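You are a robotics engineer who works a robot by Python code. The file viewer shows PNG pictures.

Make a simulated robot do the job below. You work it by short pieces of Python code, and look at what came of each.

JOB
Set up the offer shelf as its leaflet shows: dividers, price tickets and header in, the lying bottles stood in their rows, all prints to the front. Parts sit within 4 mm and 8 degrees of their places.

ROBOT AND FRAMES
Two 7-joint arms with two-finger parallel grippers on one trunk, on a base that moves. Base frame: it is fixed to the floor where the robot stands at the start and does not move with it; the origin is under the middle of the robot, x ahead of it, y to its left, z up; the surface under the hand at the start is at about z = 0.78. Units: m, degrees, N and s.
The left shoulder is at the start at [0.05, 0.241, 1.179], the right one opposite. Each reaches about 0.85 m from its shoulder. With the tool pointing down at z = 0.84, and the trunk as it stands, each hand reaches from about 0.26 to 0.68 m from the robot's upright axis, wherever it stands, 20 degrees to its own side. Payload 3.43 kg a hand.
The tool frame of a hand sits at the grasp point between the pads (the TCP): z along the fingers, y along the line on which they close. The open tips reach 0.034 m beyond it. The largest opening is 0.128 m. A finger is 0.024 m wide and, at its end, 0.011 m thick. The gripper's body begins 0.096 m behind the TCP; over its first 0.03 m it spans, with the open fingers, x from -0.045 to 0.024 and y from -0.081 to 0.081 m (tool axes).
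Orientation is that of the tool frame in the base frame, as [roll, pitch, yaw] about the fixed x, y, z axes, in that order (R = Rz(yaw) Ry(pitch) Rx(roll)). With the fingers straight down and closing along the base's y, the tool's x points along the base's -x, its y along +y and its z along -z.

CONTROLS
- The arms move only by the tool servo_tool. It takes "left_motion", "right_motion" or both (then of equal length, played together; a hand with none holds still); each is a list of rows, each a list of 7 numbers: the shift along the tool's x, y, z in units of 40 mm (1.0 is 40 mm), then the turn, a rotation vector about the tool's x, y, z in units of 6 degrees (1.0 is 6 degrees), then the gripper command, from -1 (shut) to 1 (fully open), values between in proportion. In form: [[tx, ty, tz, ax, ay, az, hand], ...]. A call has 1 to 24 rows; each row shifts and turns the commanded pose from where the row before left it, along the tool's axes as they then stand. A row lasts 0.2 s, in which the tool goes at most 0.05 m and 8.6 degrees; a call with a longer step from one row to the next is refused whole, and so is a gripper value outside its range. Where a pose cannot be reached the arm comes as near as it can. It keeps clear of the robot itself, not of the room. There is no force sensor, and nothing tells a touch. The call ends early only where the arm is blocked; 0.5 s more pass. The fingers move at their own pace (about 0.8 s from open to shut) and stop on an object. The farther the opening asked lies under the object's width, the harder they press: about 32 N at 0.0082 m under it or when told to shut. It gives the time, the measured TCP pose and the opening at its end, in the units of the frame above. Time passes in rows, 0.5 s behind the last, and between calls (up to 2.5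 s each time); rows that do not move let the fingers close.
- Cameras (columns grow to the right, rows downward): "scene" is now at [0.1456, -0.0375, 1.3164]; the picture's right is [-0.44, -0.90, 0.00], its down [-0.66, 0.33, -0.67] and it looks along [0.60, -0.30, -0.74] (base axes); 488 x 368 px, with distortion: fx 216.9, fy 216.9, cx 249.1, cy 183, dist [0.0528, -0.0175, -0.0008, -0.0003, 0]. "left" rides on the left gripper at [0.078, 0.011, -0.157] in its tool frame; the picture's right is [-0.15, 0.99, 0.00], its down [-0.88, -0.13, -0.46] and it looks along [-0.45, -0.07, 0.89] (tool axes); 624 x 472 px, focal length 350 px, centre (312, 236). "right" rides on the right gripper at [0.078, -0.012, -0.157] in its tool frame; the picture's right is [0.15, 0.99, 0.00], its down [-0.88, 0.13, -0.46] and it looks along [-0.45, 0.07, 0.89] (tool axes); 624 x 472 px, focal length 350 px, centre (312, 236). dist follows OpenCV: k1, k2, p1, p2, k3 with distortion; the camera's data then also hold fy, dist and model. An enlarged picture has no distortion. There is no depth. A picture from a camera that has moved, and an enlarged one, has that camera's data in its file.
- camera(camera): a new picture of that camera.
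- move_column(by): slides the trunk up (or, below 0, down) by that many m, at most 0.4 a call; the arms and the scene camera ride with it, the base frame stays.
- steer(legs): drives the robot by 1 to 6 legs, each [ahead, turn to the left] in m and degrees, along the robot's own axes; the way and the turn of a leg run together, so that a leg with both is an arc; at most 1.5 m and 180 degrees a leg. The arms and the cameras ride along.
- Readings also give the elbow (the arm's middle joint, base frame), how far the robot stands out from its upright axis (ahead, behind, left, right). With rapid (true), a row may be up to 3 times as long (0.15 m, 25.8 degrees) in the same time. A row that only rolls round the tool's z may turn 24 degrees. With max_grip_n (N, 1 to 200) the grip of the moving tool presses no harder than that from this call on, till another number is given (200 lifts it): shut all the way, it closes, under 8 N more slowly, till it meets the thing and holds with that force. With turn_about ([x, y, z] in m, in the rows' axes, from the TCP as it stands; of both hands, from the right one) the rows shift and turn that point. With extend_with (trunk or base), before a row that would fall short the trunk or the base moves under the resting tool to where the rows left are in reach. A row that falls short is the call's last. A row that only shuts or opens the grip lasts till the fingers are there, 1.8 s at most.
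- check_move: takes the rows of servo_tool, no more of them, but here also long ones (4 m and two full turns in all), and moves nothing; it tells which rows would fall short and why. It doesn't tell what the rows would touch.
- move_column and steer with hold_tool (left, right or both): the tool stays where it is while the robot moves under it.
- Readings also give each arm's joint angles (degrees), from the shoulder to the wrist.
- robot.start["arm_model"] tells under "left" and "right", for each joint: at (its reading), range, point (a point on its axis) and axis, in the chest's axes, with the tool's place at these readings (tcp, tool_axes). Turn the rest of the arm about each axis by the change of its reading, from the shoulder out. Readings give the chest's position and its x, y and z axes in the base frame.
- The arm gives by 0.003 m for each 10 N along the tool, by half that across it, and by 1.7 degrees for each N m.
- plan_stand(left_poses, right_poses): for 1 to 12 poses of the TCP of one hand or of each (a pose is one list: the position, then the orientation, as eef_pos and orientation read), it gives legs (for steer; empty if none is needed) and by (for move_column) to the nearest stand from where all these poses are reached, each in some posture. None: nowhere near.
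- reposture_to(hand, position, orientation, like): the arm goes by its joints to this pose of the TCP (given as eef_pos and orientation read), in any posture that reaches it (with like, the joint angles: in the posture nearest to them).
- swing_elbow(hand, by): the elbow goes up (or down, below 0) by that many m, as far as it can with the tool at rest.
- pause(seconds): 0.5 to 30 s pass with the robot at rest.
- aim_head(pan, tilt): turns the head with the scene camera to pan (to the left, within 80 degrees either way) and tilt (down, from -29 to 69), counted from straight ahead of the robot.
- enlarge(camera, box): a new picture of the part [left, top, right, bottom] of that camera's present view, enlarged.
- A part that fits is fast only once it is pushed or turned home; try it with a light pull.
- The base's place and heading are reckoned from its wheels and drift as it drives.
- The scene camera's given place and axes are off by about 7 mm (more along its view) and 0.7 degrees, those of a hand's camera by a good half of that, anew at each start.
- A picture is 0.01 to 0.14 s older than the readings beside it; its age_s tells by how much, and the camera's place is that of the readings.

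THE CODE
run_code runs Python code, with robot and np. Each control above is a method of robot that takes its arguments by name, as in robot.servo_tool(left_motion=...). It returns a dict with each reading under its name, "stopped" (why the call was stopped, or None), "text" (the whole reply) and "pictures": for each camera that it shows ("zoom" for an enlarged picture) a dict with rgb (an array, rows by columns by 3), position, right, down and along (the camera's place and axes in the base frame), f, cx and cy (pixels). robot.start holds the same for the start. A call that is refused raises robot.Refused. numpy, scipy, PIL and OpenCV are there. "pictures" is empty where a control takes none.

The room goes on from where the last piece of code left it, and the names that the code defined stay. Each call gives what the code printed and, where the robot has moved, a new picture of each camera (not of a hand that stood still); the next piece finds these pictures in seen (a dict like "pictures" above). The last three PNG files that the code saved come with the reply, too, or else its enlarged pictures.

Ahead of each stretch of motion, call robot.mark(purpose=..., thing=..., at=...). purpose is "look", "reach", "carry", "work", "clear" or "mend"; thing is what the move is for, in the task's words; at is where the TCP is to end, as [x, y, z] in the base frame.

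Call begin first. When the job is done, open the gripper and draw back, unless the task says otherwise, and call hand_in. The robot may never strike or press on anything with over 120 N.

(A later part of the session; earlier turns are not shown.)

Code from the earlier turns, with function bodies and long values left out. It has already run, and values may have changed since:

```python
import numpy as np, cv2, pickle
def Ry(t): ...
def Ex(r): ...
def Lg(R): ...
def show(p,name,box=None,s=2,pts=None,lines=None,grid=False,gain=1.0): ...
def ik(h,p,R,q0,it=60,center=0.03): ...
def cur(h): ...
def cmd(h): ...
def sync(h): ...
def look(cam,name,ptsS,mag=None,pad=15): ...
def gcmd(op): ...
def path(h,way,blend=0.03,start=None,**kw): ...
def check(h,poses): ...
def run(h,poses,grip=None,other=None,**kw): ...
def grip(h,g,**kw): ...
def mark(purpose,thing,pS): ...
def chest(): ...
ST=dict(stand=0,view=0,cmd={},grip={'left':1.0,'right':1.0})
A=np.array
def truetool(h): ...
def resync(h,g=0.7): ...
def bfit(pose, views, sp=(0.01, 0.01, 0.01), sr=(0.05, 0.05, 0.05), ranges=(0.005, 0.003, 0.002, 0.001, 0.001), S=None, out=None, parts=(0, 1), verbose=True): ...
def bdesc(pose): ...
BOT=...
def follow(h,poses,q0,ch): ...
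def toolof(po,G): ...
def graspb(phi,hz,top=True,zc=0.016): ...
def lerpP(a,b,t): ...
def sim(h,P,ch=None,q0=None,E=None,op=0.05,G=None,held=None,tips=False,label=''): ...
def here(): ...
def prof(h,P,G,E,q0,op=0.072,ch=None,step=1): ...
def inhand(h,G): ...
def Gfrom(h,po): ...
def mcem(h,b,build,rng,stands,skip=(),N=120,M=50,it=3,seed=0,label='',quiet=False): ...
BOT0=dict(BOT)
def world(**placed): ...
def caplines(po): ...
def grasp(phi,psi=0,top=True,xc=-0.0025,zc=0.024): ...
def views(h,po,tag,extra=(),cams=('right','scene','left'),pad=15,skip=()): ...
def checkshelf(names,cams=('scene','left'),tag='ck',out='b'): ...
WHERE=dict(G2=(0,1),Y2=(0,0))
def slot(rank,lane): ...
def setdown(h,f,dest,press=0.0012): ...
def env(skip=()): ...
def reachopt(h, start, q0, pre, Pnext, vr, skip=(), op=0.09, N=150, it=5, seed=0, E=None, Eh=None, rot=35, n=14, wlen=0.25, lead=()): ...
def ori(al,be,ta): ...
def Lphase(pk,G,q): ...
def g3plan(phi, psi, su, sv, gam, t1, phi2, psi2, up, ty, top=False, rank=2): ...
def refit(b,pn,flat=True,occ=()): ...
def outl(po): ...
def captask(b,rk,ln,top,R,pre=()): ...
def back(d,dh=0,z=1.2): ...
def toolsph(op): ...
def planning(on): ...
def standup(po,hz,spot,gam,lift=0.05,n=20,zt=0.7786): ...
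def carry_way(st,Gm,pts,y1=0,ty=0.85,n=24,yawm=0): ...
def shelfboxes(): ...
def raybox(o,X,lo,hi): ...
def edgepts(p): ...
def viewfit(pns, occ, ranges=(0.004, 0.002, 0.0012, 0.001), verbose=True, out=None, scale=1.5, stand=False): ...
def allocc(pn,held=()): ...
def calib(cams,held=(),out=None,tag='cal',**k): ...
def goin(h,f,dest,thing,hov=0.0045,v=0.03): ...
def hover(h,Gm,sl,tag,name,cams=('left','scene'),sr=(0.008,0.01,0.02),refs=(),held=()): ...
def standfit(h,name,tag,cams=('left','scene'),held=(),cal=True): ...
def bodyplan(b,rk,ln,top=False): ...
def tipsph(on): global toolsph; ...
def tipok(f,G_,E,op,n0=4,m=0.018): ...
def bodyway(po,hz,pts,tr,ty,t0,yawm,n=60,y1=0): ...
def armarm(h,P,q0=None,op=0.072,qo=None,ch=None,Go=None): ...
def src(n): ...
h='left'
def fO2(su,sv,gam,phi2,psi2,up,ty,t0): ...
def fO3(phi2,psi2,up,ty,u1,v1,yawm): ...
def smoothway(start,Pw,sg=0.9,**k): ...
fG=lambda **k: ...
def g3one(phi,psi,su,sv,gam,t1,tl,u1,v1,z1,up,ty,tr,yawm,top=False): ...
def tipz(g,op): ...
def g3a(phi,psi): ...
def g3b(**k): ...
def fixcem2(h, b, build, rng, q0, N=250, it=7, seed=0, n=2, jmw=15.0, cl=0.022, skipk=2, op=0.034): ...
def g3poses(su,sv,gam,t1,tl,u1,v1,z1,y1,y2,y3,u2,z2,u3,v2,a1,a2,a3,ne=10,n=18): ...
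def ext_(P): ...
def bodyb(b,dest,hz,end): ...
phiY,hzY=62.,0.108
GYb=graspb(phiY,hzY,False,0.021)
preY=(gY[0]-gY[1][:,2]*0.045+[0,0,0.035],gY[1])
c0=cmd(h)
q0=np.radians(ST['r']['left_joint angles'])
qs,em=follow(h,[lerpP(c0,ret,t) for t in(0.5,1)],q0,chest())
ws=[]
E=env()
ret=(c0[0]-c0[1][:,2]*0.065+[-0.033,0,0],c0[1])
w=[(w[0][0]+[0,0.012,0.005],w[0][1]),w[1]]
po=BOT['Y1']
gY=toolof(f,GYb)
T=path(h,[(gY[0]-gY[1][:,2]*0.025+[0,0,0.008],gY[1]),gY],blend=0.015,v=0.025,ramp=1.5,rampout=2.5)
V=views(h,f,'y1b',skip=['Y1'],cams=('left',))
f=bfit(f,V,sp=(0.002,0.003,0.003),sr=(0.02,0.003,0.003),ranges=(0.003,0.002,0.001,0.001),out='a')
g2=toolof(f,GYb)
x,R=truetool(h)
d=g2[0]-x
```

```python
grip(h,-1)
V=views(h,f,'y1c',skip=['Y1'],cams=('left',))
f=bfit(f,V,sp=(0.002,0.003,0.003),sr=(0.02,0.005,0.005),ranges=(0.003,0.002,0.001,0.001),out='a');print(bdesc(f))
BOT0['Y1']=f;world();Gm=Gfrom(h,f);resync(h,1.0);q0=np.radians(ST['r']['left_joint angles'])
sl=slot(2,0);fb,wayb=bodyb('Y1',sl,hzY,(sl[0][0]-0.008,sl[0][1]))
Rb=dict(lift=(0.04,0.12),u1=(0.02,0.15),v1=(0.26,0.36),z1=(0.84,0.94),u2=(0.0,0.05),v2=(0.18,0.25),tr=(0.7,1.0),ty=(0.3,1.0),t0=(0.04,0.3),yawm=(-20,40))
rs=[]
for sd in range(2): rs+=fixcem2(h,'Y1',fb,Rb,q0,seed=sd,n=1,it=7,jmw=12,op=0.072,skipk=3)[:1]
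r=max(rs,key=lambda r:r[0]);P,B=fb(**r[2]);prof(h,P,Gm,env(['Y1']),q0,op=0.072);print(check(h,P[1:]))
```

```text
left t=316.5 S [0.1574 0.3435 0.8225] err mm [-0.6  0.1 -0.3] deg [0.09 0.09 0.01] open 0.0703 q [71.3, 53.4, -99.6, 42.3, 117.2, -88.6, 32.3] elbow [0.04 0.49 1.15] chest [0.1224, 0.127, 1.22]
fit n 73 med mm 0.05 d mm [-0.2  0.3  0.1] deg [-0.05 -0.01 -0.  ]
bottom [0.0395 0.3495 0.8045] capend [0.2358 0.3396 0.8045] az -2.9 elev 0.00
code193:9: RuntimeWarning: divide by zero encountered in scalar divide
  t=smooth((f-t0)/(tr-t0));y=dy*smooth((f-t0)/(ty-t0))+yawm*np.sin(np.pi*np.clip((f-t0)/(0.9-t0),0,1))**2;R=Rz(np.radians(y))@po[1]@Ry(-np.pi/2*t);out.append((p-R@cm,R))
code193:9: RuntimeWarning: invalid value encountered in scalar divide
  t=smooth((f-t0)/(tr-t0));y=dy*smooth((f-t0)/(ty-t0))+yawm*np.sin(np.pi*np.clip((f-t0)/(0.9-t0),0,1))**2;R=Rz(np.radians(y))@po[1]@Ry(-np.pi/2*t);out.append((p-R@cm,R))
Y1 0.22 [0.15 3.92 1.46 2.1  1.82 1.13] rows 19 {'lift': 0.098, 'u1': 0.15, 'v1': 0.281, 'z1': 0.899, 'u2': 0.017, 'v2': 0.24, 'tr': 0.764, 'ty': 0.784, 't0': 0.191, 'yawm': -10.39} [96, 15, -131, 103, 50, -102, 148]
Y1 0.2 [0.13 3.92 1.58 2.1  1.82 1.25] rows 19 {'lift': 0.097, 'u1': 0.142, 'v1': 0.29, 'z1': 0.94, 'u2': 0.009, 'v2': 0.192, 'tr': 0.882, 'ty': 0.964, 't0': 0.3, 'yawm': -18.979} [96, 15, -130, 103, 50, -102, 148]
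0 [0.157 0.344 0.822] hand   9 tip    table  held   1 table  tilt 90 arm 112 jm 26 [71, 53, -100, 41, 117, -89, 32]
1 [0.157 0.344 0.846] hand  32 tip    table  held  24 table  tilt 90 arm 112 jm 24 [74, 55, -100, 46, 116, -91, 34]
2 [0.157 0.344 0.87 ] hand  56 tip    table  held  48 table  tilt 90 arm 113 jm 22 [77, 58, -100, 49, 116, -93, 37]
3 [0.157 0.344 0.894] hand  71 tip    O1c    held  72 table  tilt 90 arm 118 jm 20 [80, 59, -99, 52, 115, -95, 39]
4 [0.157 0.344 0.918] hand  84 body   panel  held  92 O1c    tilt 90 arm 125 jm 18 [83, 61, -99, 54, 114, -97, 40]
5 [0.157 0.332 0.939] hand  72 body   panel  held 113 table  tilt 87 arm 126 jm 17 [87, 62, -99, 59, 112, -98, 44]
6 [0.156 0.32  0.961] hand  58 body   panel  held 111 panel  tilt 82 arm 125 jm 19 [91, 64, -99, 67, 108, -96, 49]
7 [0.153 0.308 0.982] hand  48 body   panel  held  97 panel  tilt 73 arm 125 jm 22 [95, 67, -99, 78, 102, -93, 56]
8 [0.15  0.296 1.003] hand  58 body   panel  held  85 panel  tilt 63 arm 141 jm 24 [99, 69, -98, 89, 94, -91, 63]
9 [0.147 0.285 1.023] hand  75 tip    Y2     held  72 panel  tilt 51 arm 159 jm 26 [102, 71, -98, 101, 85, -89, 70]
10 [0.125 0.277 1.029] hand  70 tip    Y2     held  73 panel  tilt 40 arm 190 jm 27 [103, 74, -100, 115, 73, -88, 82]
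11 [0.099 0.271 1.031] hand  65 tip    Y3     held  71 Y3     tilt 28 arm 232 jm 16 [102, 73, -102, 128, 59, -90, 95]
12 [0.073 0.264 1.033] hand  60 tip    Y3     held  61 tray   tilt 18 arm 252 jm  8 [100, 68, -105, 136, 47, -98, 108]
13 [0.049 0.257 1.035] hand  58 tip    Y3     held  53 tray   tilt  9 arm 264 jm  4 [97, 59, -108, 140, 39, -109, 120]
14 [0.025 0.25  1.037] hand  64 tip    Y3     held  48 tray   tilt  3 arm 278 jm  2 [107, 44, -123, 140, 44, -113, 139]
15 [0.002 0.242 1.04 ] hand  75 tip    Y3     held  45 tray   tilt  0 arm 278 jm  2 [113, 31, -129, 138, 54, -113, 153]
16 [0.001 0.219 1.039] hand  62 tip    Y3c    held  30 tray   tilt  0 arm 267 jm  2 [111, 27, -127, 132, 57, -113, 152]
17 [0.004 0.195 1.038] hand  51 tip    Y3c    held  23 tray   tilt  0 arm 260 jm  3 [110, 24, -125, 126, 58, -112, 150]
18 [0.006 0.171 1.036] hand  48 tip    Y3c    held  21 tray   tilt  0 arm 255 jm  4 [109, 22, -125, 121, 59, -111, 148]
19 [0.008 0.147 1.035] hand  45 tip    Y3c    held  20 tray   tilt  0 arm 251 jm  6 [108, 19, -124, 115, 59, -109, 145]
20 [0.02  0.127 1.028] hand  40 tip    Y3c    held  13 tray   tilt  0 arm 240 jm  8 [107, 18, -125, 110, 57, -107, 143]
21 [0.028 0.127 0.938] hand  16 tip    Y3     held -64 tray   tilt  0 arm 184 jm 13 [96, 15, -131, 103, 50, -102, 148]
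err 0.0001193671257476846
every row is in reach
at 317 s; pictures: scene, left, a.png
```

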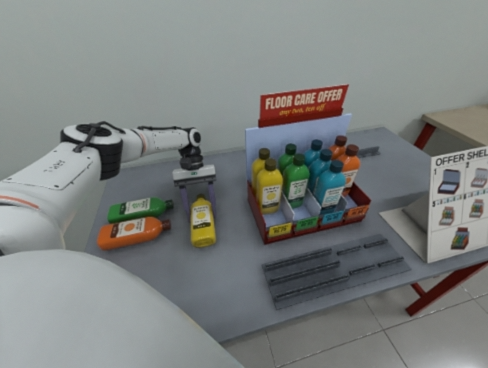

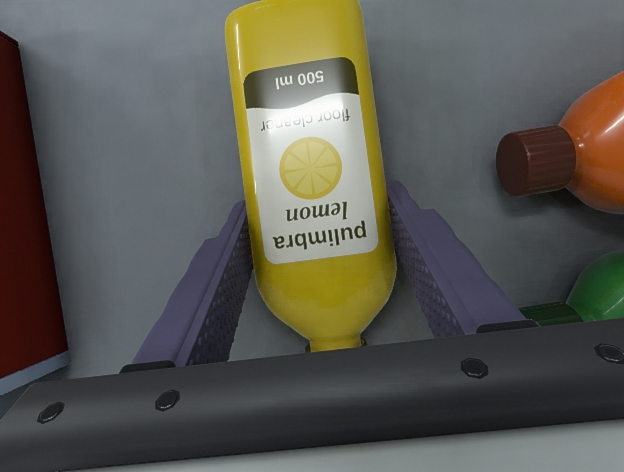

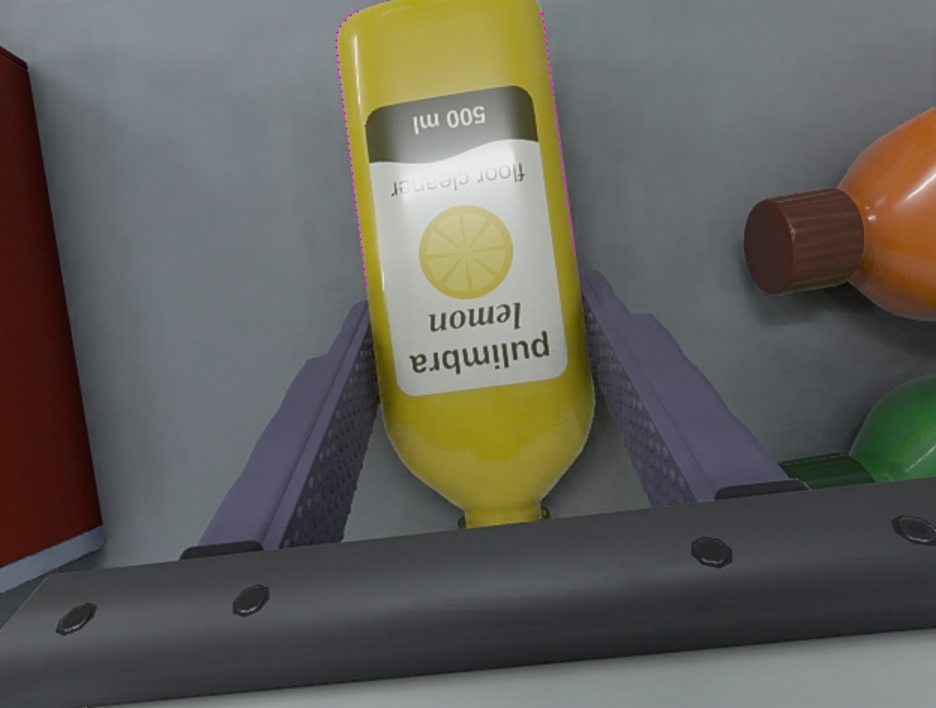

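```python
ch=chest();x,R=cmd(h)
qsw,e=ik(h,ch[1].T@(x-ch[0]),ch[1].T@R,q0+np.radians([8,0,-16,0,10,0,0]),center=0);print(np.degrees(qsw).round(0),e)
Rb.update(ty=(0.4,1.0),tr=(0.85,1.0),t0=(0.04,0.3),yawm=(-10,30))
rs=[]
for sd in range(3): rs+=fixcem2(h,'Y1',fb,Rb,qsw,seed=sd,n=1,it=7,jmw=12,op=0.072,skipk=3)[:1]
r=max(rs,key=lambda r:r[0]);P,B=fb(**r[2]);prof(h,P,Gm,env(['Y1']),q0,op=0.072);print(check(h,P[1:]))
```

```text
[  77.   52. -115.   41.  128.  -86.   30.] 1.976598319678807e-06
Y1 1.05 [0.96 3.28 1.92 2.1  1.82 1.1 ] rows 18 {'lift': 0.04, 'u1': 0.047, 'v1': 0.265, 'z1': 0.877, 'u2': 0.01, 'v2': 0.215, 'tr': 1.0, 'ty': 0.752, 't0': 0.3, 'yawm': 22.908} [100, 11, -135, 103, 54, -98, 151]
Y1 1.05 [0.96 3.71 1.72 2.1  1.82 1.18] rows 18 {'lift': 0.065, 'u1': 0.072, 'v1': 0.261, 'z1': 0.905, 'u2': 0.0, 'v2': 0.187, 'tr': 1.0, 'ty': 0.75, 't0': 0.3, 'yawm': 16.171} [100, 11, -135, 103, 55, -98, 151]
Y1 1.05 [0.95 3.58 1.67 2.1  1.75 1.12] rows 17 {'lift': 0.063, 'u1': 0.096, 'v1': 0.27, 'z1': 0.871, 'u2': 0.001, 'v2': 0.205, 'tr': 1.0, 'ty': 0.4, 't0': 0.278, 'yawm': 11.763} [100, 11, -135, 103, 55, -98, 151]
0 [0.157 0.344 0.822] hand   9 tip    table  held   1 table  tilt 90 arm 112 jm 26 [71, 53, -100, 41, 117, -89, 32]
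1 [0.157 0.344 0.843] hand  29 tip    table  held  21 table  tilt 90 arm 112 jm 25 [74, 55, -100, 45, 116, -90, 34]
2 [0.157 0.344 0.863] hand  49 tip    table  held  41 table  tilt 90 arm 113 jm 23 [76, 57, -100, 48, 116, -92, 36]
3 [0.147 0.335 0.877] hand  63 tip    table  held  55 table  tilt 90 arm 104 jm 23 [79, 59, -100, 54, 115, -92, 40]
4 [0.136 0.327 0.892] hand  66 body   panel  held  70 table  tilt 90 arm  98 jm 22 [80, 60, -99, 59, 115, -93, 44]
5 [0.126 0.319 0.907] hand  57 body   panel  held  85 table  tilt 90 arm  95 jm 22 [82, 61, -99, 63, 115, -93, 48]
6 [0.115 0.31  0.922] hand  49 body   panel  held 100 table  tilt 90 arm  95 jm 21 [84, 62, -99, 67, 115, -94, 51]
7 [0.104 0.302 0.937] hand  45 body   panel  held  94 tray   tilt 89 arm 102 jm 22 [86, 64, -98, 72, 114, -93, 57]
8 [0.092 0.295 0.952] hand  48 body   panel  held  82 tray   tilt 85 arm 117 jm 25 [89, 67, -98, 81, 112, -90, 67]
9 [0.079 0.287 0.968] hand  58 body   panel  held  66 tray   tilt 79 arm 133 jm 28 [92, 70, -98, 91, 108, -87, 80]
10 [0.066 0.279 0.983] hand  60 finger Y3     held  52 tray   tilt 72 arm 139 jm 29 [96, 71, -98, 100, 102, -86, 95]
11 [0.053 0.27  0.998] hand  59 finger Y3     held  42 tray   tilt 64 arm 152 jm 26 [99, 69, -98, 108, 95, -89, 110]
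12 [0.04  0.258 1.011] hand  55 tip    Y3     held  35 tray   tilt 55 arm 173 jm 22 [101, 64, -99, 113, 89, -93, 122]
13 [0.027 0.243 1.023] hand  50 tip    Y3     held  30 tray   tilt 45 arm 205 jm 16 [103, 57, -100, 116, 84, -99, 130]
14 [0.014 0.23  1.033] hand  52 tip    Y3     held  28 tray   tilt 35 arm 243 jm 11 [104, 49, -102, 119, 79, -104, 135]
15 [0.002 0.217 1.043] hand  60 tip    Y3s    held  30 tray   tilt 26 arm 266 jm  7 [105, 43, -104, 122, 75, -108, 138]
16 [-0.     0.2    1.044] hand  56 tip    Y3c    held  25 tray   tilt 18 arm 267 jm  4 [105, 37, -108, 123, 68, -111, 139]
17 [0.002 0.182 1.041] hand  52 tip    Y3c    held  22 tray   tilt 11 arm 257 jm  3 [105, 32, -112, 122, 61, -112, 139]
18 [0.005 0.163 1.038] hand  49 tip    Y3c    held  20 tray   tilt  5 arm 245 jm  2 [103, 27, -115, 119, 56, -113, 140]
19 [0.01  0.144 1.034] hand  44 tip    Y3c    held  19 tray   tilt  1 arm 236 jm  1 [102, 23, -117, 115, 54, -114, 140]
20 [0.02  0.127 1.028] hand  40 tip    Y3c    held  13 tray   tilt  0 arm 229 jm  3 [101, 21, -118, 110, 52, -112, 138]
21 [0.028 0.127 0.938] hand  16 tip    Y3     held -64 tray   tilt  0 arm 182 jm  9 [91, 18, -124, 103, 44, -106, 144]
err 2.3533662557037144e-06
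every row is in reach
at 317 s; pictures: scene
```

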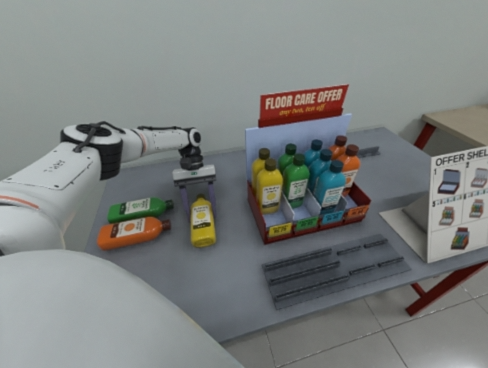

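```python
pb=dict(r[2],lift=0.05)
T=smoothway(cmd(h),[toolof(b,Gm) for b in wayb(**pb,n=50)],sg=1.2,v=0.042,w=7.2,ramp=2.5,rampout=3);print(len(T),check(h,T),armarm(h,T));sim(h,T[2:],E=env(['Y1']),op=0.072,G=Gm,tips=True)
ST['inhand']=['Y1'];mark('carry','yellow bottle',toolof(sl,Gm)[0])
run(h,T,-1);BOT['Y1']=inhand(h,Gm)
f=hover(h,Gm,sl,'y1d','Y1',cams=('left','scene','right'))
```

```text
21 every row is in reach (0.226, 'wrist', 'tip', 20)
 n 19 err 0.0000 q [101, 21, -118, 110, 52, -112, 139] {'arm': (0.0973, ('wrist', 'panel', 1)), 'hand': (0.04, ('tip', 'Y3c', 18)), 'self': (0.0964, 14), 'held': (0.013, ('tray', 18)), 'jm': (1.3775, (6, 16)), 'ext': (0.0548, 0)}
left t=321.1 S [0.0194 0.128  1.0272] err mm [-0.4  0.5 -0.9] deg [-0.02  0.1   0.44] open 0.0703 q [105.6, 18.5, -123.2, 110.0, 56.6, -108.1, 142.5] elbow [-0.01  0.32  1.29] chest [0.1241, 0.1261, 1.2211]
viewfit ['call'] n [18] med 0.35 [ 0.4 -0.1  0.2 -0.2  0.4  0.7]
viewfit ['cals'] n [116] med 0.09 [-0.  -0.5  1.   0.6 -0.8  0.1]
viewfit ['calr'] n [222] med 0.09 [ 0.3 -0.4  0.2  1.5  1.6 -0.1]
  y1dl off [-9.2  0.5 89.1] cap [-8.6  0.3 89.1] n 58
  y1ds n/a
  y1dr off [-9.6 -0.5 88.7] cap [-8.7 -0.7 88.7] n 66
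fit n 124 med mm 0.19 d mm [ 0.  -0.2 -0.6] deg [0.12 0.23 0.3 ]
kin off [-8.7  0.6 89.1] [0.01 0.12 0.43] 
 bottom [0.0367 0.128  0.9081] rot(u,v,z) deg [0.13 0.36 0.74] off mm [-9.1  0.5 88.5] cap [-7.9  0.1 88.5] sd [0.5 0.3 0.5]
at 321 s; pictures: scene, left, a.png
```

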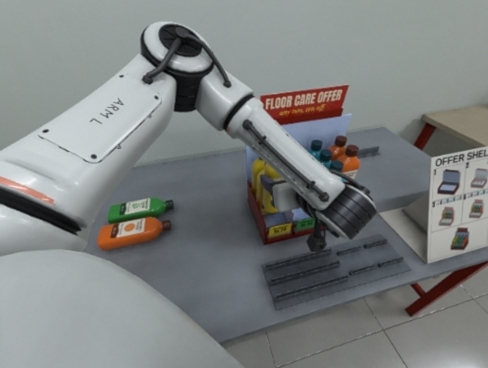

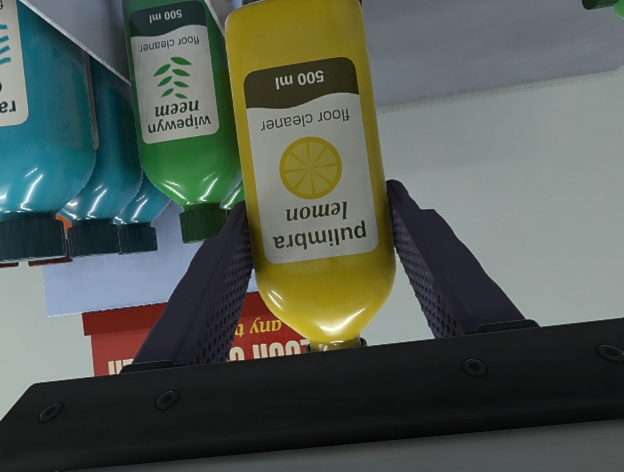

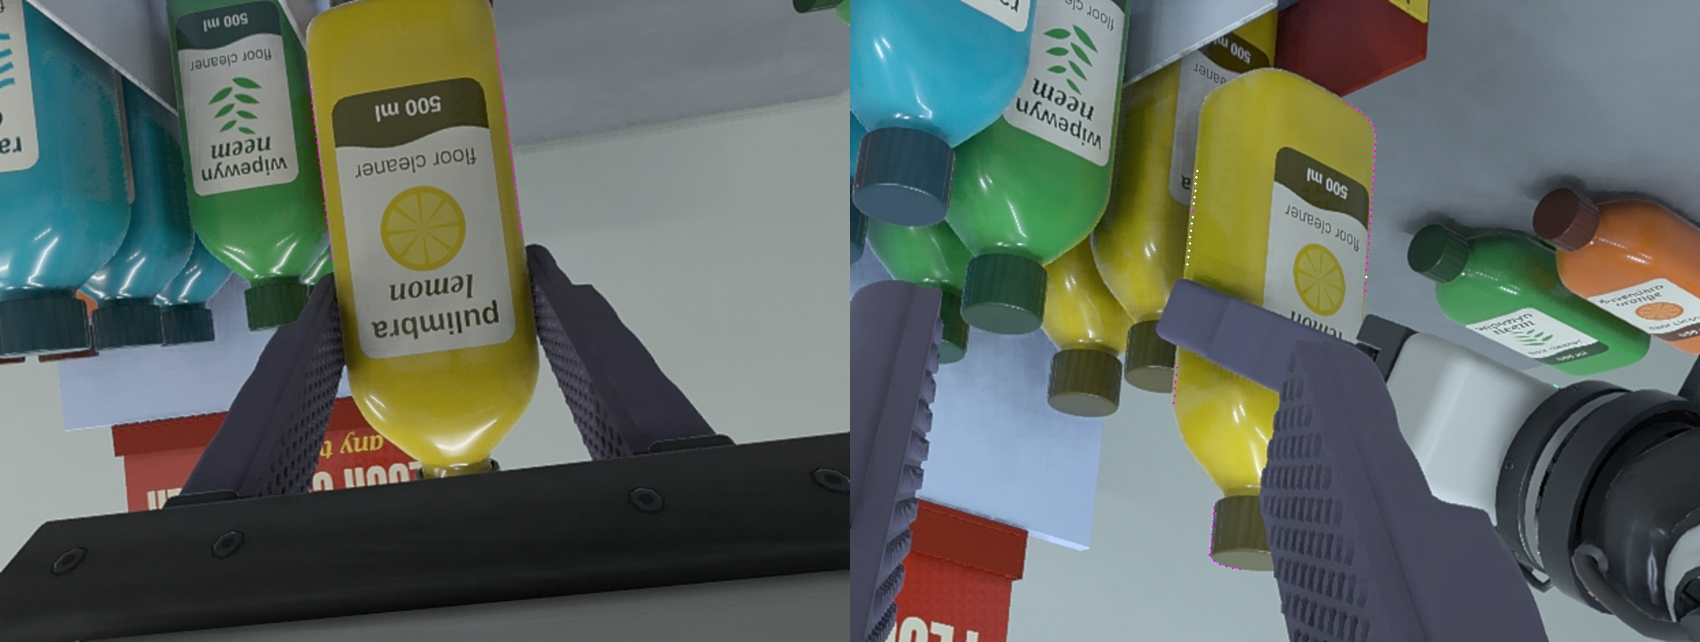

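```python
fm=lerpP(inhand(h,Gm),f,0.7);Gm=Gfrom(h,fm)
goin(h,fm,sl,'yellow bottle',hov=0.0035)
f=hover(h,Gm,sl,'y1e','Y1',cams=('left','scene','right'))
```

```text
left t=322.5 S [0.0293 0.1274 0.9422] err mm [ 1.5 -0.4  0.3] deg [ 0.28 -0.31 -0.2 ] open 0.0703 q [95.3, 15.4, -129.6, 103.1, 48.6, -103.3, 147.3] elbow [-0.02  0.3   1.24] chest [0.123, 0.1267, 1.2227]
viewfit ['call'] n [24] med 0.44 [ 0.6 -0.7  0.2  0.3  0.1 -0.3]
viewfit ['cals'] n [83] med 0.1 [-0.3 -0.6  0.7  0.7 -0.7  0.5]
viewfit ['calr'] n [211] med 0.09 [ 0.3 -0.4  0.2  1.4  1.4  0.1]
  y1el off [ 1.9 -0.7  3.7] cap [ 0.8 -1.4  3.6] n 8
  y1es n/a
  y1er off [ 2.3 -1.   3.6] cap [ 0.7 -1.4  3.6] n 21
fit n 29 med mm 0.16 d mm [-0.1 -0.  -0.1] deg [-0.06 -0.11  0.06]
kin off [ 2.2 -0.7  3.7] [ 0.22 -0.33 -0.2 ] 
 bottom [0.048  0.1267 0.8232] rot(u,v,z) deg [ 0.16 -0.44 -0.14] off mm [ 2.2 -0.8  3.6] cap [ 0.7 -1.4  3.6] sd [1.  0.5 0.6]
at 322 s; pictures: scene, left, a.png
```

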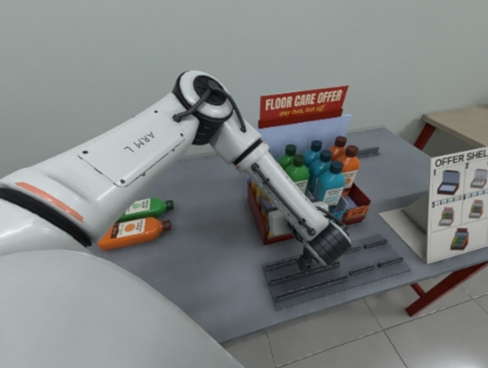

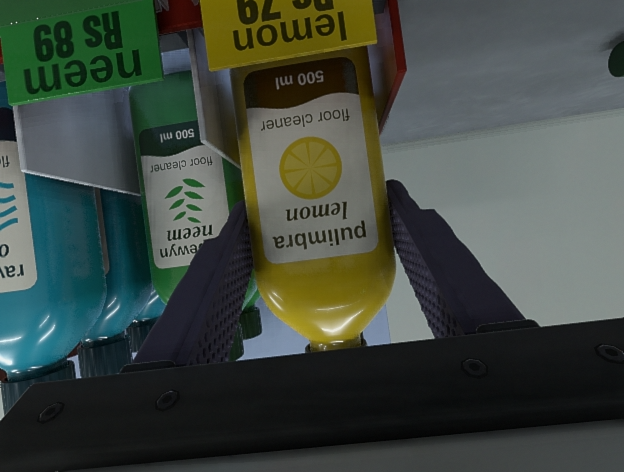

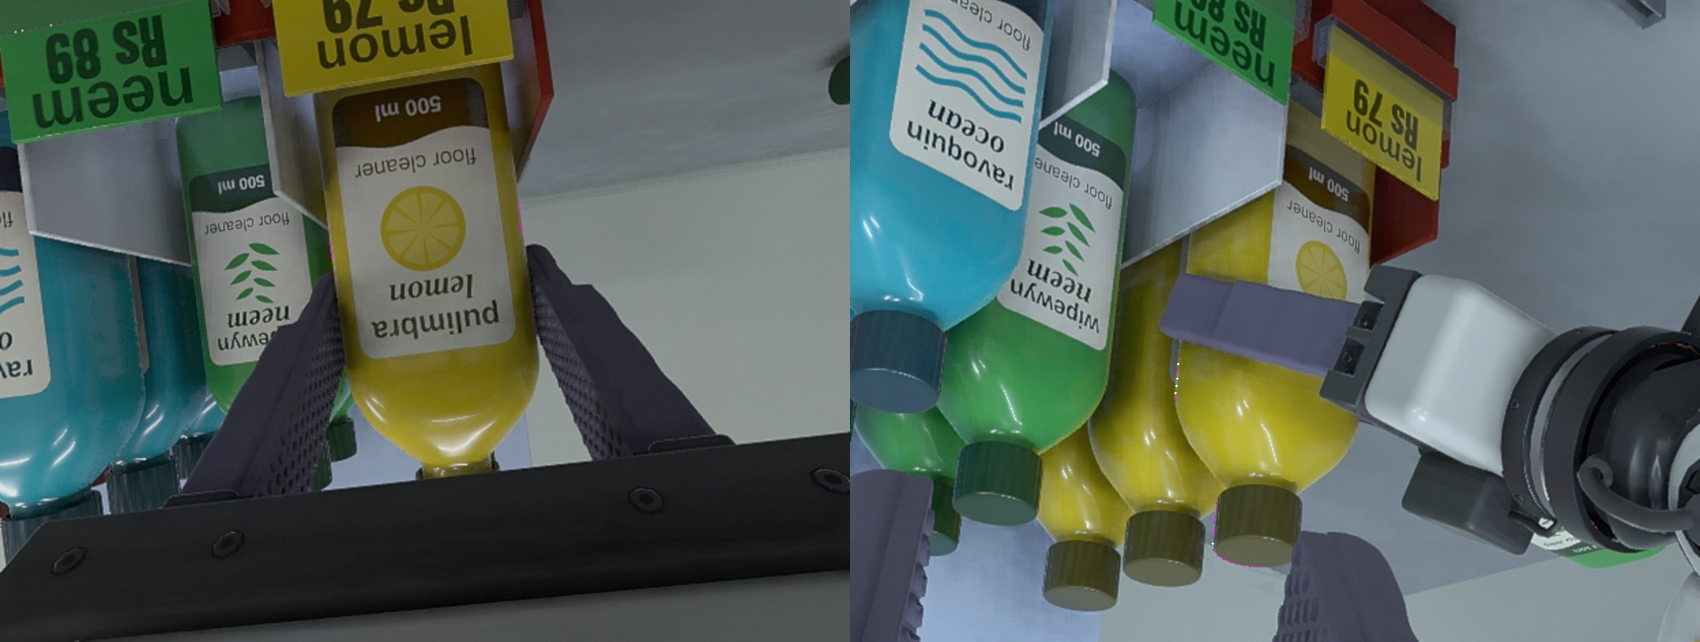

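```python
fm=(sl[0]+A([0.0025,-0.0008,0.0036]),f[1])
setdown(h,fm,sl,press=0.0003)
po=inhand(h,Gm);print('kin',((po[0]-sl[0])*1000).round(1),np.degrees(Lg(po[1])).round(2))
calib(['left','right'],held=[po]);po=inhand(h,Gm);print('kin',((po[0]-sl[0])*1000).round(1),np.degrees(Lg(po[1])).round(2))
L=[l for k in((0,0),(1,0),(2,0),(1,1)) for l in caplines(slot(*k))[:]]
look('right','rz',A([slot(r_,0)[0]+[0,0,0.19] for r_ in(0,2)]),pad=25);show('rz','a',s=1.6,gain=1.6,lines=L)
```

```text
left t=323.3 S [0.0256 0.1286 0.9382] err mm [-2.2  0.1 -0.2] deg [-0.31 -0.04 -0.33] open 0.0703 q [94.9, 15.6, -129.6, 103.5, 48.2, -103.3, 148.1] elbow [-0.01  0.3   1.24] chest [0.1229, 0.1268, 1.2227]
kin [-2.3  0.3  0.2] [-0.22  0.06 -0.38]
viewfit ['call'] n [23] med 0.17 [ 0.3 -0.2  0.1  0.1  0.1 -0.1]
viewfit ['calr'] n [210] med 0.09 [ 0.2 -0.4  0.1  1.4  1.3  0.1]
kin [-2.4  0.  -0.1] [-0.23  0.07 -0.38]
at 323 s; pictures: scene, left, a.png
```

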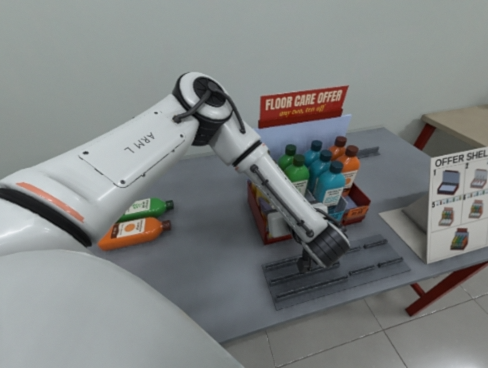

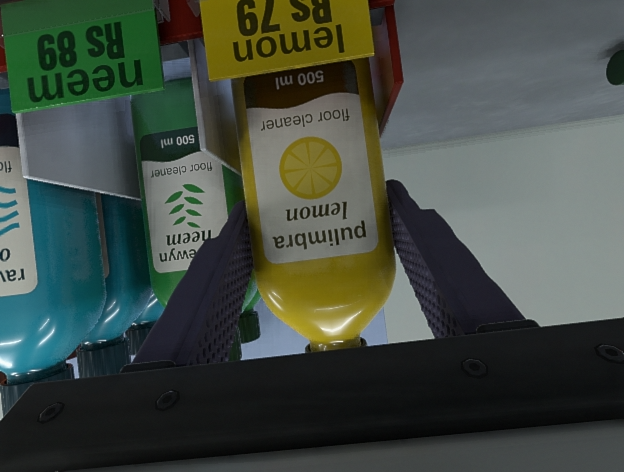

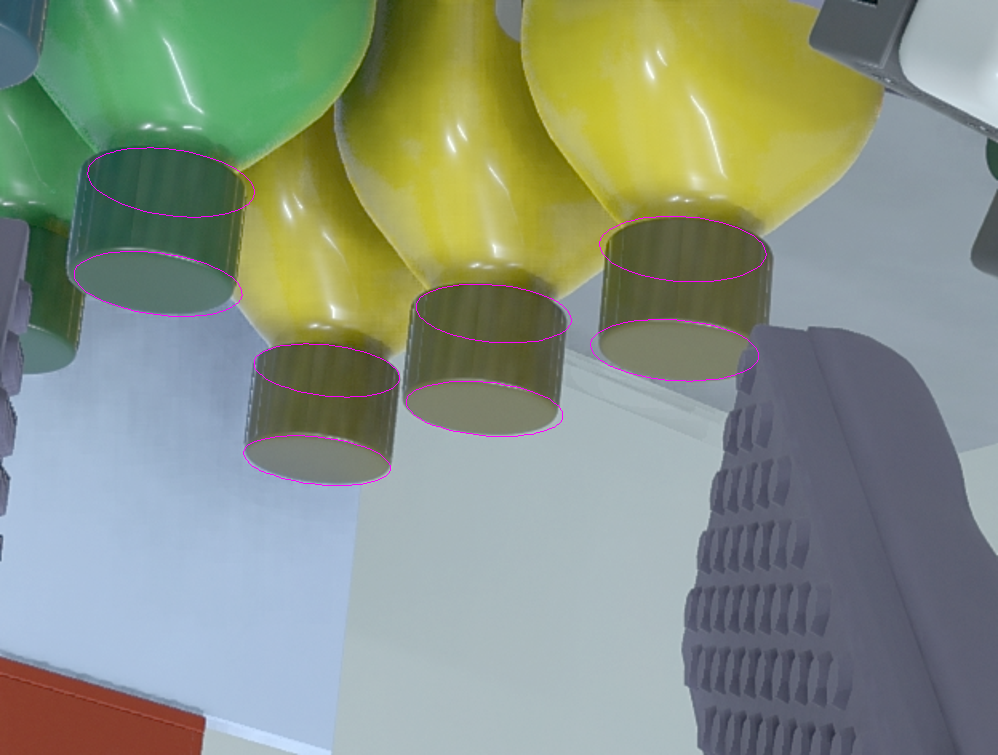

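```python
pc,Rc=cmd(h);run(h,[(pc+[0.002,0,0.0003],Rc)],-1)
calib(['left','right'],held=[po]);po=inhand(h,Gm);print('kin',((po[0]-sl[0])*1000).round(1),np.degrees(Lg(po[1])).round(2))
look('right','rz',A([slot(r_,0)[0]+[0,0,0.19] for r_ in(0,2)]),pad=25);show('rz','a',s=1.6,gain=1.6,lines=L)
```

```text
left t=323.9 S [0.0287 0.1286 0.9379] err mm [-1.1  0.2 -0.8] deg [-0.22 -0.04 -0.25] open 0.0703 q [94.9, 15.7, -129.6, 103.3, 48.2, -103.1, 147.8] elbow [-0.01  0.3   1.24] chest [0.1228, 0.1268, 1.2227]
viewfit ['call'] n [24] med 0.2 [ 0.4 -0.4  0.1  0.2  0.1 -0.1]
viewfit ['calr'] n [210] med 0.09 [ 0.2 -0.3  0.1  1.3  1.1 -0.1]
kin [ 0.7  0.1 -0.6] [-0.14  0.07 -0.31]
at 324 s; pictures: scene, a.png
```

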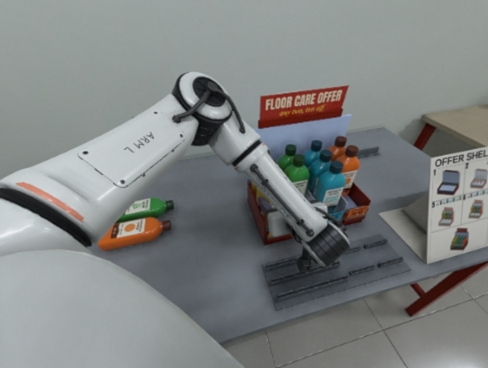

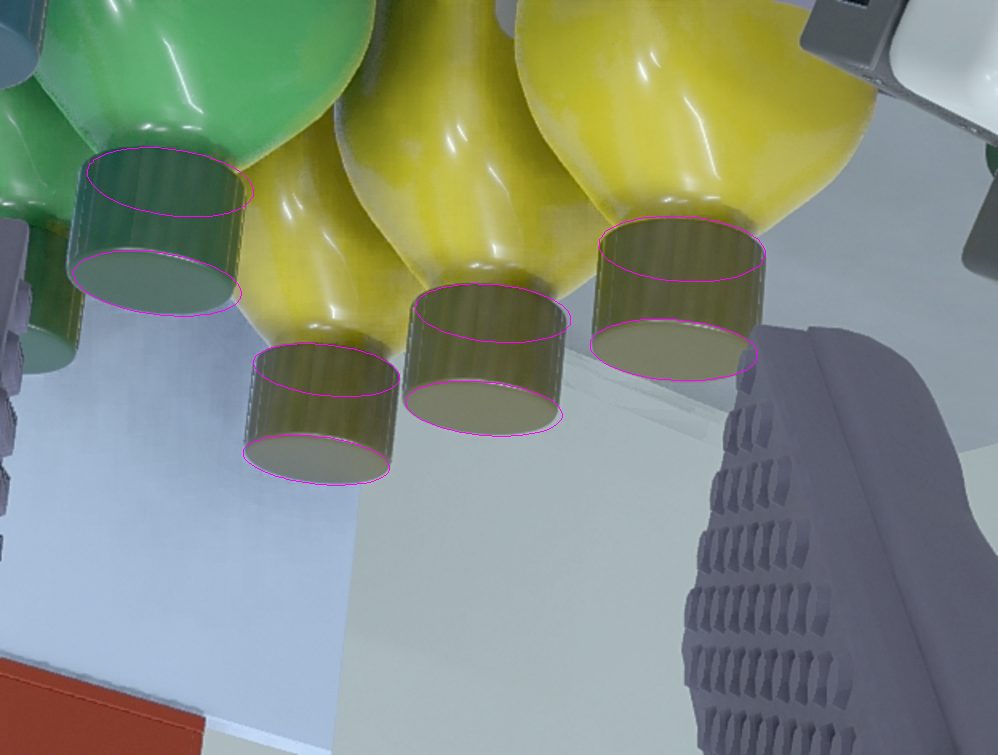

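```python
mark('clear','yellow bottle',cur(h)[0]-cur(h)[1][:,2]*0.05)
grip(h,gcmd(0.09))
WHERE['Y1']=(2,0);BOT0['Y1']=slot(2,0);ST['inhand']=[];world();planning(True)
fc,rc=captask('O1',2,3,False,dict(g0=(-35,20),dv=(0.05,0.22),up=(0.08,0.11),phi=(40,62),psi=(-14,10),tl=(10,19),yawm=(-55,10),u1=(0.0,0.15)));resO=[]
for sd in range(3): resO+=mcem(h,'O1',fc,rc,here(),N=250,M=90,it=6,seed=sd)[0][:1]
world(O1=(2,3));resG=[]
fg,rg_=captask('G1',2,1,False,dict(g0=(-45,20),dv=(0.0,0.22),up=(0.08,0.11),phi=(35,65),psi=(-14,14),tl=(10,19),du=(-0.08,0.03),u1=(0.05,0.25)))
for sd in range(3): resG+=mcem(h,'G1',fg,rg_,here(),N=250,M=90,it=6,seed=sd)[0][:1]
world();planning(False)
```

```text
left t=325.0 S [0.0296 0.1302 0.9375] err mm [-0.2  1.8 -1.2] deg [-0.17 -0.04 -0.06] open 0.09 q [94.9, 15.9, -129.6, 103.4, 48.1, -103.0, 147.8] elbow [-0.02  0.3   1.23] chest [0.1227, 0.1271, 1.2227]
O1 1.22 9s 
      0 [1.1 1.5 2.6 1.1 1.1] {'phi': 54.015, 'psi': -14.0, 'tl': 13.531, 'dv': 0.206, 'du': -0.02, 'g0': 0.021, 'yawm': -55.0, 'u1': 0.121, 'v1': 0.34, 'up': 0.092, 'ty': 0.993, 'tr': 0.528, 'z1': 0.931} [85, 57, -115, 68, 92, -100, -34] [89, -8, -105, 42, 46, -81, 97]
O1 1.24 9s 
      0 [1.1 1.8 2.6 1.2 1.1] {'phi': 57.286, 'psi': -14.0, 'tl': 14.271, 'dv': 0.18, 'du': -0.001, 'g0': -9.757, 'yawm': -51.863, 'u1': 0.078, 'v1': 0.295, 'up': 0.083, 'ty': 0.994, 'tr': 0.539, 'z1': 0.923} [84, 60, -110, 70, 90, -100, -34] [86, -8, -101, 43, 37, -83, 98]
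O1 1.24 10s 
      0 [1.1 2.2 2.4 1.2 1.1] {'phi': 61.242, 'psi': -14.0, 'tl': 19.0, 'dv': 0.181, 'du': -0.029, 'g0': -8.989, 'yawm': -52.825, 'u1': 0.066, 'v1': 0.357, 'up': 0.108, 'ty': 1.0, 'tr': 1.0, 'z1': 0.919} [80, 64, -102, 72, 89, -100, -34] [83, -8, -98, 44, 29, -85, 99]
G1 0.94 9s 
      0 [0.8 0.8 1.8 1.2 1.1] {'phi': 47.452, 'psi': 11.369, 'tl': 13.585, 'dv': 0.052, 'du': 0.001, 'g0': -40.808, 'yawm': 30.0, 'u1': 0.179, 'v1': 0.361, 'up': 0.08, 'ty': 0.726, 'tr': 1.0, 'z1': 0.9} [93, 45, -137, 62, 89, -88, -17] [107, 6, -124, 76, 77, -94, 129]
G1 0.97 9s 
      0 [0.8 0.8 1.8 2.2 1.1] {'phi': 46.745, 'psi': 13.441, 'tl': 18.896, 'dv': 0.216, 'du': -0.08, 'g0': -25.11, 'yawm': 7.995, 'u1': 0.077, 'v1': 0.261, 'up': 0.087, 'ty': 0.653, 'tr': 1.0, 'z1': 0.904} [93, 44, -138, 63, 88, -88, -14] [106, 6, -123, 74, 78, -95, 129]
G1 1.11 9s 
      0 [1.  1.  1.5 2.2 1.1] {'phi': 50.621, 'psi': 8.809, 'tl': 18.645, 'dv': 0.101, 'du': -0.064, 'g0': -40.552, 'yawm': -46.734, 'u1': 0.242, 'v1': 0.25, 'up': 0.082, 'ty': 0.699, 'tr': 0.963, 'z1': 0.904} [94, 48, -135, 63, 89, -87, -20] [109, 4, -129, 79, 78, -91, 131]
at 325 s; pictures: scene, left
```

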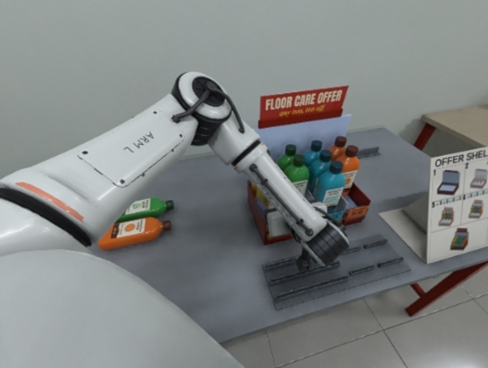

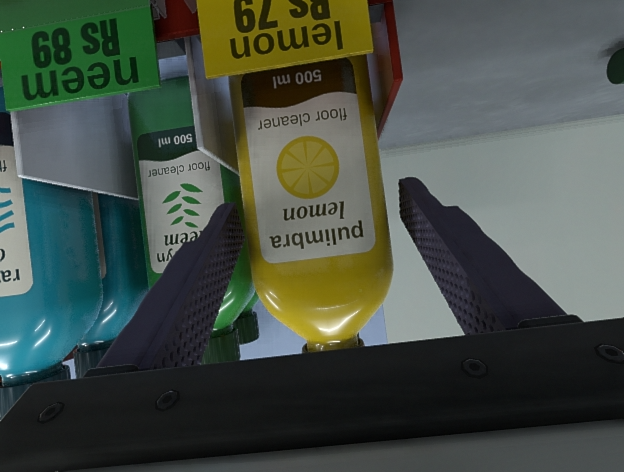

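```python
phiO,psiO=55.,-13.
GO=grasp(phiO,psiO,False,xc=0.0,zc=0.0255);gO=toolof(BOT['O1'],GO);print('tip',tipz(gO,0.046))
preO=(gO[0]-gO[1][:,2]*0.045+[0,0,0.025],gO[1]);print(gO[0],preO[0])
c0=cmd(h);ret=(c0[0]-c0[1][:,2]*0.06+[-0.018,0,0],c0[1])
q0=np.radians(ST['r']['left_joint angles']);qs,em=follow(h,[lerpP(c0,ret,t) for t in(0.5,1)],q0,chest());print(np.degrees(qs[-1]).round(0))
PO1,_=fc(**dict(resO[1][2],phi=phiO,psi=psiO))
ws=[]
for sd in range(3):
    ws.append(reachopt(h,ret,qs[-1],preO,PO1[1:],[((-0.05,0.1),(0.2,0.4),(0.92,1.08))],skip=['O1'],op=0.07,seed=sd,Eh=env(),it=6,N=150,n=14,rot=30))
E=env()
for w in ws:
    T=path(h,[ret]+w,blend=[0.016,0.07],v=0.045,ramp=2,rampout=2.5)
    qe=sim(h,T[2:],E=E,op=0.09,tips=True,q0=q0);sim(h,PO1[1:],E=env(['O1']),op=0.034,q0=qe)
```

```text
tip 0.004179012345070676
[0.1454 0.4441 0.8243] [0.1533 0.4181 0.8852]
[  95.    9. -123.  108.   55. -113.  152.]
Traceback (most recent call last):
  File "code282", line 9, in <module>
    ws.append(reachopt(h,ret,qs[-1],preO,PO1[1:],[((-0.05,0.1),(0.2,0.4),(0.92,1.08))],skip=['O1'],op=0.07,seed=sd,Eh=env(),it=6,N=150,n=14,rot=30))
              ~~~~~~~~^^^^^^^^^^^^^^^^^^^^^^^^^^^^^^^^^^^^^^^^^^^^^^^^^^^^^^^^^^^^^^^^^^^^^^^^^^^^^^^^^^^^^^^^^^^^^^^^^^^^^^^^^^^^^^^^^^^^^^^^^^^^^
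IndexError: list index out of range
at 325 s; pictures: none, as the robot has not moved
```

```python
for pit in(0,10,18):
    ret=(c0[0]+[-0.058,0,0.03],Ry(np.radians(pit))@c0[1]);qs,em=follow(h,[lerpP(c0,ret,t) for t in(0.33,0.66,1)],q0,chest());print(pit,ret[1][:,2].round(2),np.degrees(qs[-1]).round(0))
ws=[]
for sd in range(3):
    ws.append(reachopt(h,ret,qs[-1],preO,PO1[1:],[((-0.05,0.1),(0.2,0.4),(0.92,1.08))],skip=['O1'],op=0.07,seed=sd,Eh=env(),it=6,N=150,n=14,rot=30))
E=env()
for w in ws:
    T=path(h,[ret]+w,blend=[0.016,0.07],v=0.045,ramp=2,rampout=2.5)
    qe=sim(h,T[2:],E=E,op=0.09,tips=True,q0=q0);sim(h,PO1[1:],E=env(['O1']),op=0.034,q0=qe)
```

```text
0 [ 0.88 -0.   -0.47] [  96.   11. -124.  108.   55. -111.  151.]
10 [ 0.79 -0.   -0.62] [  99.   17. -120.  110.   59. -105.  146.]
18 [ 0.69 -0.   -0.72] [ 100.   21. -117.  110.   63.  -99.  142.]
reach 0.97 [1.  1.5 2.  1.  1.3] rows 15 [  92.  -11. -115.   40.   54.  -79.  100.] [[-0.05, 0.26, 0.99, 0.57, -10.47, -13.84, 19.13]]
reach 0.98 [1.  1.5 1.7 1.  1.6] rows 15 [  92.  -11. -116.   40.   55.  -78.  100.] [[-0.05, 0.2, 1.0, 0.27, -6.29, -8.73, 12.25]]
reach 0.98 [1.  1.5 2.  1.  1.6] rows 15 [  92.  -11. -116.   40.   56.  -78.  100.] [[-0.05, 0.2, 0.98, 0.42, -15.82, -20.55, 28.24]]
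 n 18 err 0.0000 q [94, 55, -127, 69, 98, -96, -33] {'arm': (0.0606, ('wrist', 'panel', 17)), 'hand': (0.0149, ('tip', 'Y1', 0)), 'self': (0.1031, 4), 'jm': (13.2009, (4, 6)), 'ext': (0.0854, 17)}
 n 26 err 0.0001 q [92, -11, -114, 40, 53, -79, 100] {'arm': (0.0867, ('wrist', 'panel', 0)), 'hand': (0.0246, ('finger', 'B1c', 25)), 'self': (0.133, 20), 'jm': (12.375, (2, 25)), 'ext': (0.0244, 25)}
 n 18 err 0.0000 q [94, 55, -128, 69, 99, -95, -33] {'arm': (0.0606, ('wrist', 'panel', 17)), 'hand': (0.0149, ('tip', 'Y1', 0)), 'self': (0.0901, 2), 'jm': (14.7802, (4, 4)), 'ext': (0.0854, 17)}
 n 26 err 0.0001 q [92, -11, -114, 40, 54, -79, 100] {'arm': (0.0867, ('wrist', 'panel', 0)), 'hand': (0.0246, ('finger', 'B1c', 25)), 'self': (0.1331, 20), 'jm': (12.2719, (2, 25)), 'ext': (0.0244, 25)}
 n 18 err 0.0000 q [95, 55, -129, 69, 99, -95, -33] {'arm': (0.0606, ('wrist', 'panel', 17)), 'hand': (0.015, ('tip', 'Y1', 0)), 'self': (0.0971, 2), 'jm': (15.4241, (6, 0)), 'ext': (0.0854, 17)}
 n 26 err 0.0001 q [92, -11, -115, 40, 55, -79, 100] {'arm': (0.0867, ('wrist', 'panel', 0)), 'hand': (0.0246, ('finger', 'B1c', 25)), 'self': (0.1332, 20), 'jm': (12.1571, (2, 25)), 'ext': (0.0244, 25)}
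at 325 s; pictures: none, as the robot has not moved
```

```python
ret=(c0[0]+[-0.068,0,0.034],Ry(np.radians(18))@c0[1])
T=path(h,[ret]+ws[2],blend=[0.016,0.07],v=0.045,ramp=2,rampout=2.5);print(len(T),check(h,T),armarm(h,T,op=0.09))
prof(h,T[:6],None,E,q0,op=0.09);sim(h,T[3:],E=E,op=0.09,tips=True,q0=q0)
mark('reach','orange bottle',gO[0])
run(h,T,[gcmd(0.09)]*5+[gcmd(0.048)]*(len(T)-5))
calib(['scene','right']);checkshelf(['Y1','B1','G3','O2'],cams=('scene','right'))
po=BOT['O1'];V=views(h,po,'o1',skip=['O1'],cams=('left','scene'))
f=bfit(po,{'o1l':V['o1l']},sp=(0.002,0.004,0.004),sr=(0.05,0.003,0.003),out='a');print(bdesc(f))
```

```text
20 every row is in reach (0.225, 'wrist', 'tip', 2)
0 [0.022 0.128 0.942] hand   6 finger Y1     arm 149 jm 12 [96, 16, -128, 104, 50, -103, 147]
1 [0.    0.128 0.954] hand   8 tip    Y1     arm 167 jm 13 [98, 18, -124, 107, 55, -102, 145]
2 [-0.029  0.129  0.968] hand  22 tip    Y1     arm 190 jm 14 [100, 20, -118, 110, 61, -101, 143]
3 [-0.042  0.16   0.978] hand  36 tip    Y1     arm 209 jm 16 [102, 27, -115, 119, 66, -99, 140]
4 [-0.041  0.194  0.98 ] hand  41 tip    Y1     arm 215 jm 19 [104, 35, -115, 125, 68, -96, 132]
5 [-0.031  0.216  0.976] hand  38 tip    Y1     arm 203 jm 16 [106, 42, -116, 128, 69, -92, 122]
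err 1.1648797411684568e-06
 n 17 err 0.0000 q [95, 54, -129, 69, 99, -95, -33] {'arm': (0.0606, ('wrist', 'panel', 16)), 'hand': (0.028, ('tip', 'G1c', 16)), 'self': (0.0956, 1), 'jm': (15.8839, (4, 3)), 'ext': (0.0854, 16)}
left t=329.4 S [0.1518 0.4186 0.8835] err mm [-1.5  0.4 -1.7] deg [-0.18 -0.   -0.25] open 0.0479 q [92.6, 56.4, -124.3, 70.3, 96.4, -96.7, -32.6] elbow [0.05 0.5  1.21] chest [0.1242, 0.1259, 1.2176]
viewfit ['cals'] n [239] med 0.13 [-0.5 -0.6  1.   0.2  0.1 -0. ]
viewfit ['calr'] n [217] med 0.09 [ 0.2 -0.2  0.1  0.5  1.3 -0.2]
scene Y1 [0.9 0.2] yaw 0.0 sd [0.9 0.6]
scene B1 [ 1.3 -0.4] yaw -0.0 sd [0.7 0.6]
scene G3 [ 0.7 -0.5] yaw -0.2 sd [0.6 0.5]
scene O2 [0.3 0. ] yaw 0.7 sd [0.7 0.7]
right Y1 [0.4 0.5] yaw 1.4 sd [1.4 1.4]
right B1 [ 1.4 -1.2] yaw -0.2 sd [1.  0.6]
right G3 [ 0.6 -1.4] yaw -0.0 sd [1.2 0.9]
right O2 [-0.5 -1.2] yaw -0.5 sd [0.5 0.3]
fit n 73 med mm 0.16 d mm [-1.4 -2.7  0.7] deg [-0.18  0.01  0.  ]
bottom [0.1402 0.6438 0.8053] capend [0.1383 0.4473 0.8053] az -90.5 elev -0.01
at 329 s; pictures: scene, left, b.png, a.png
```

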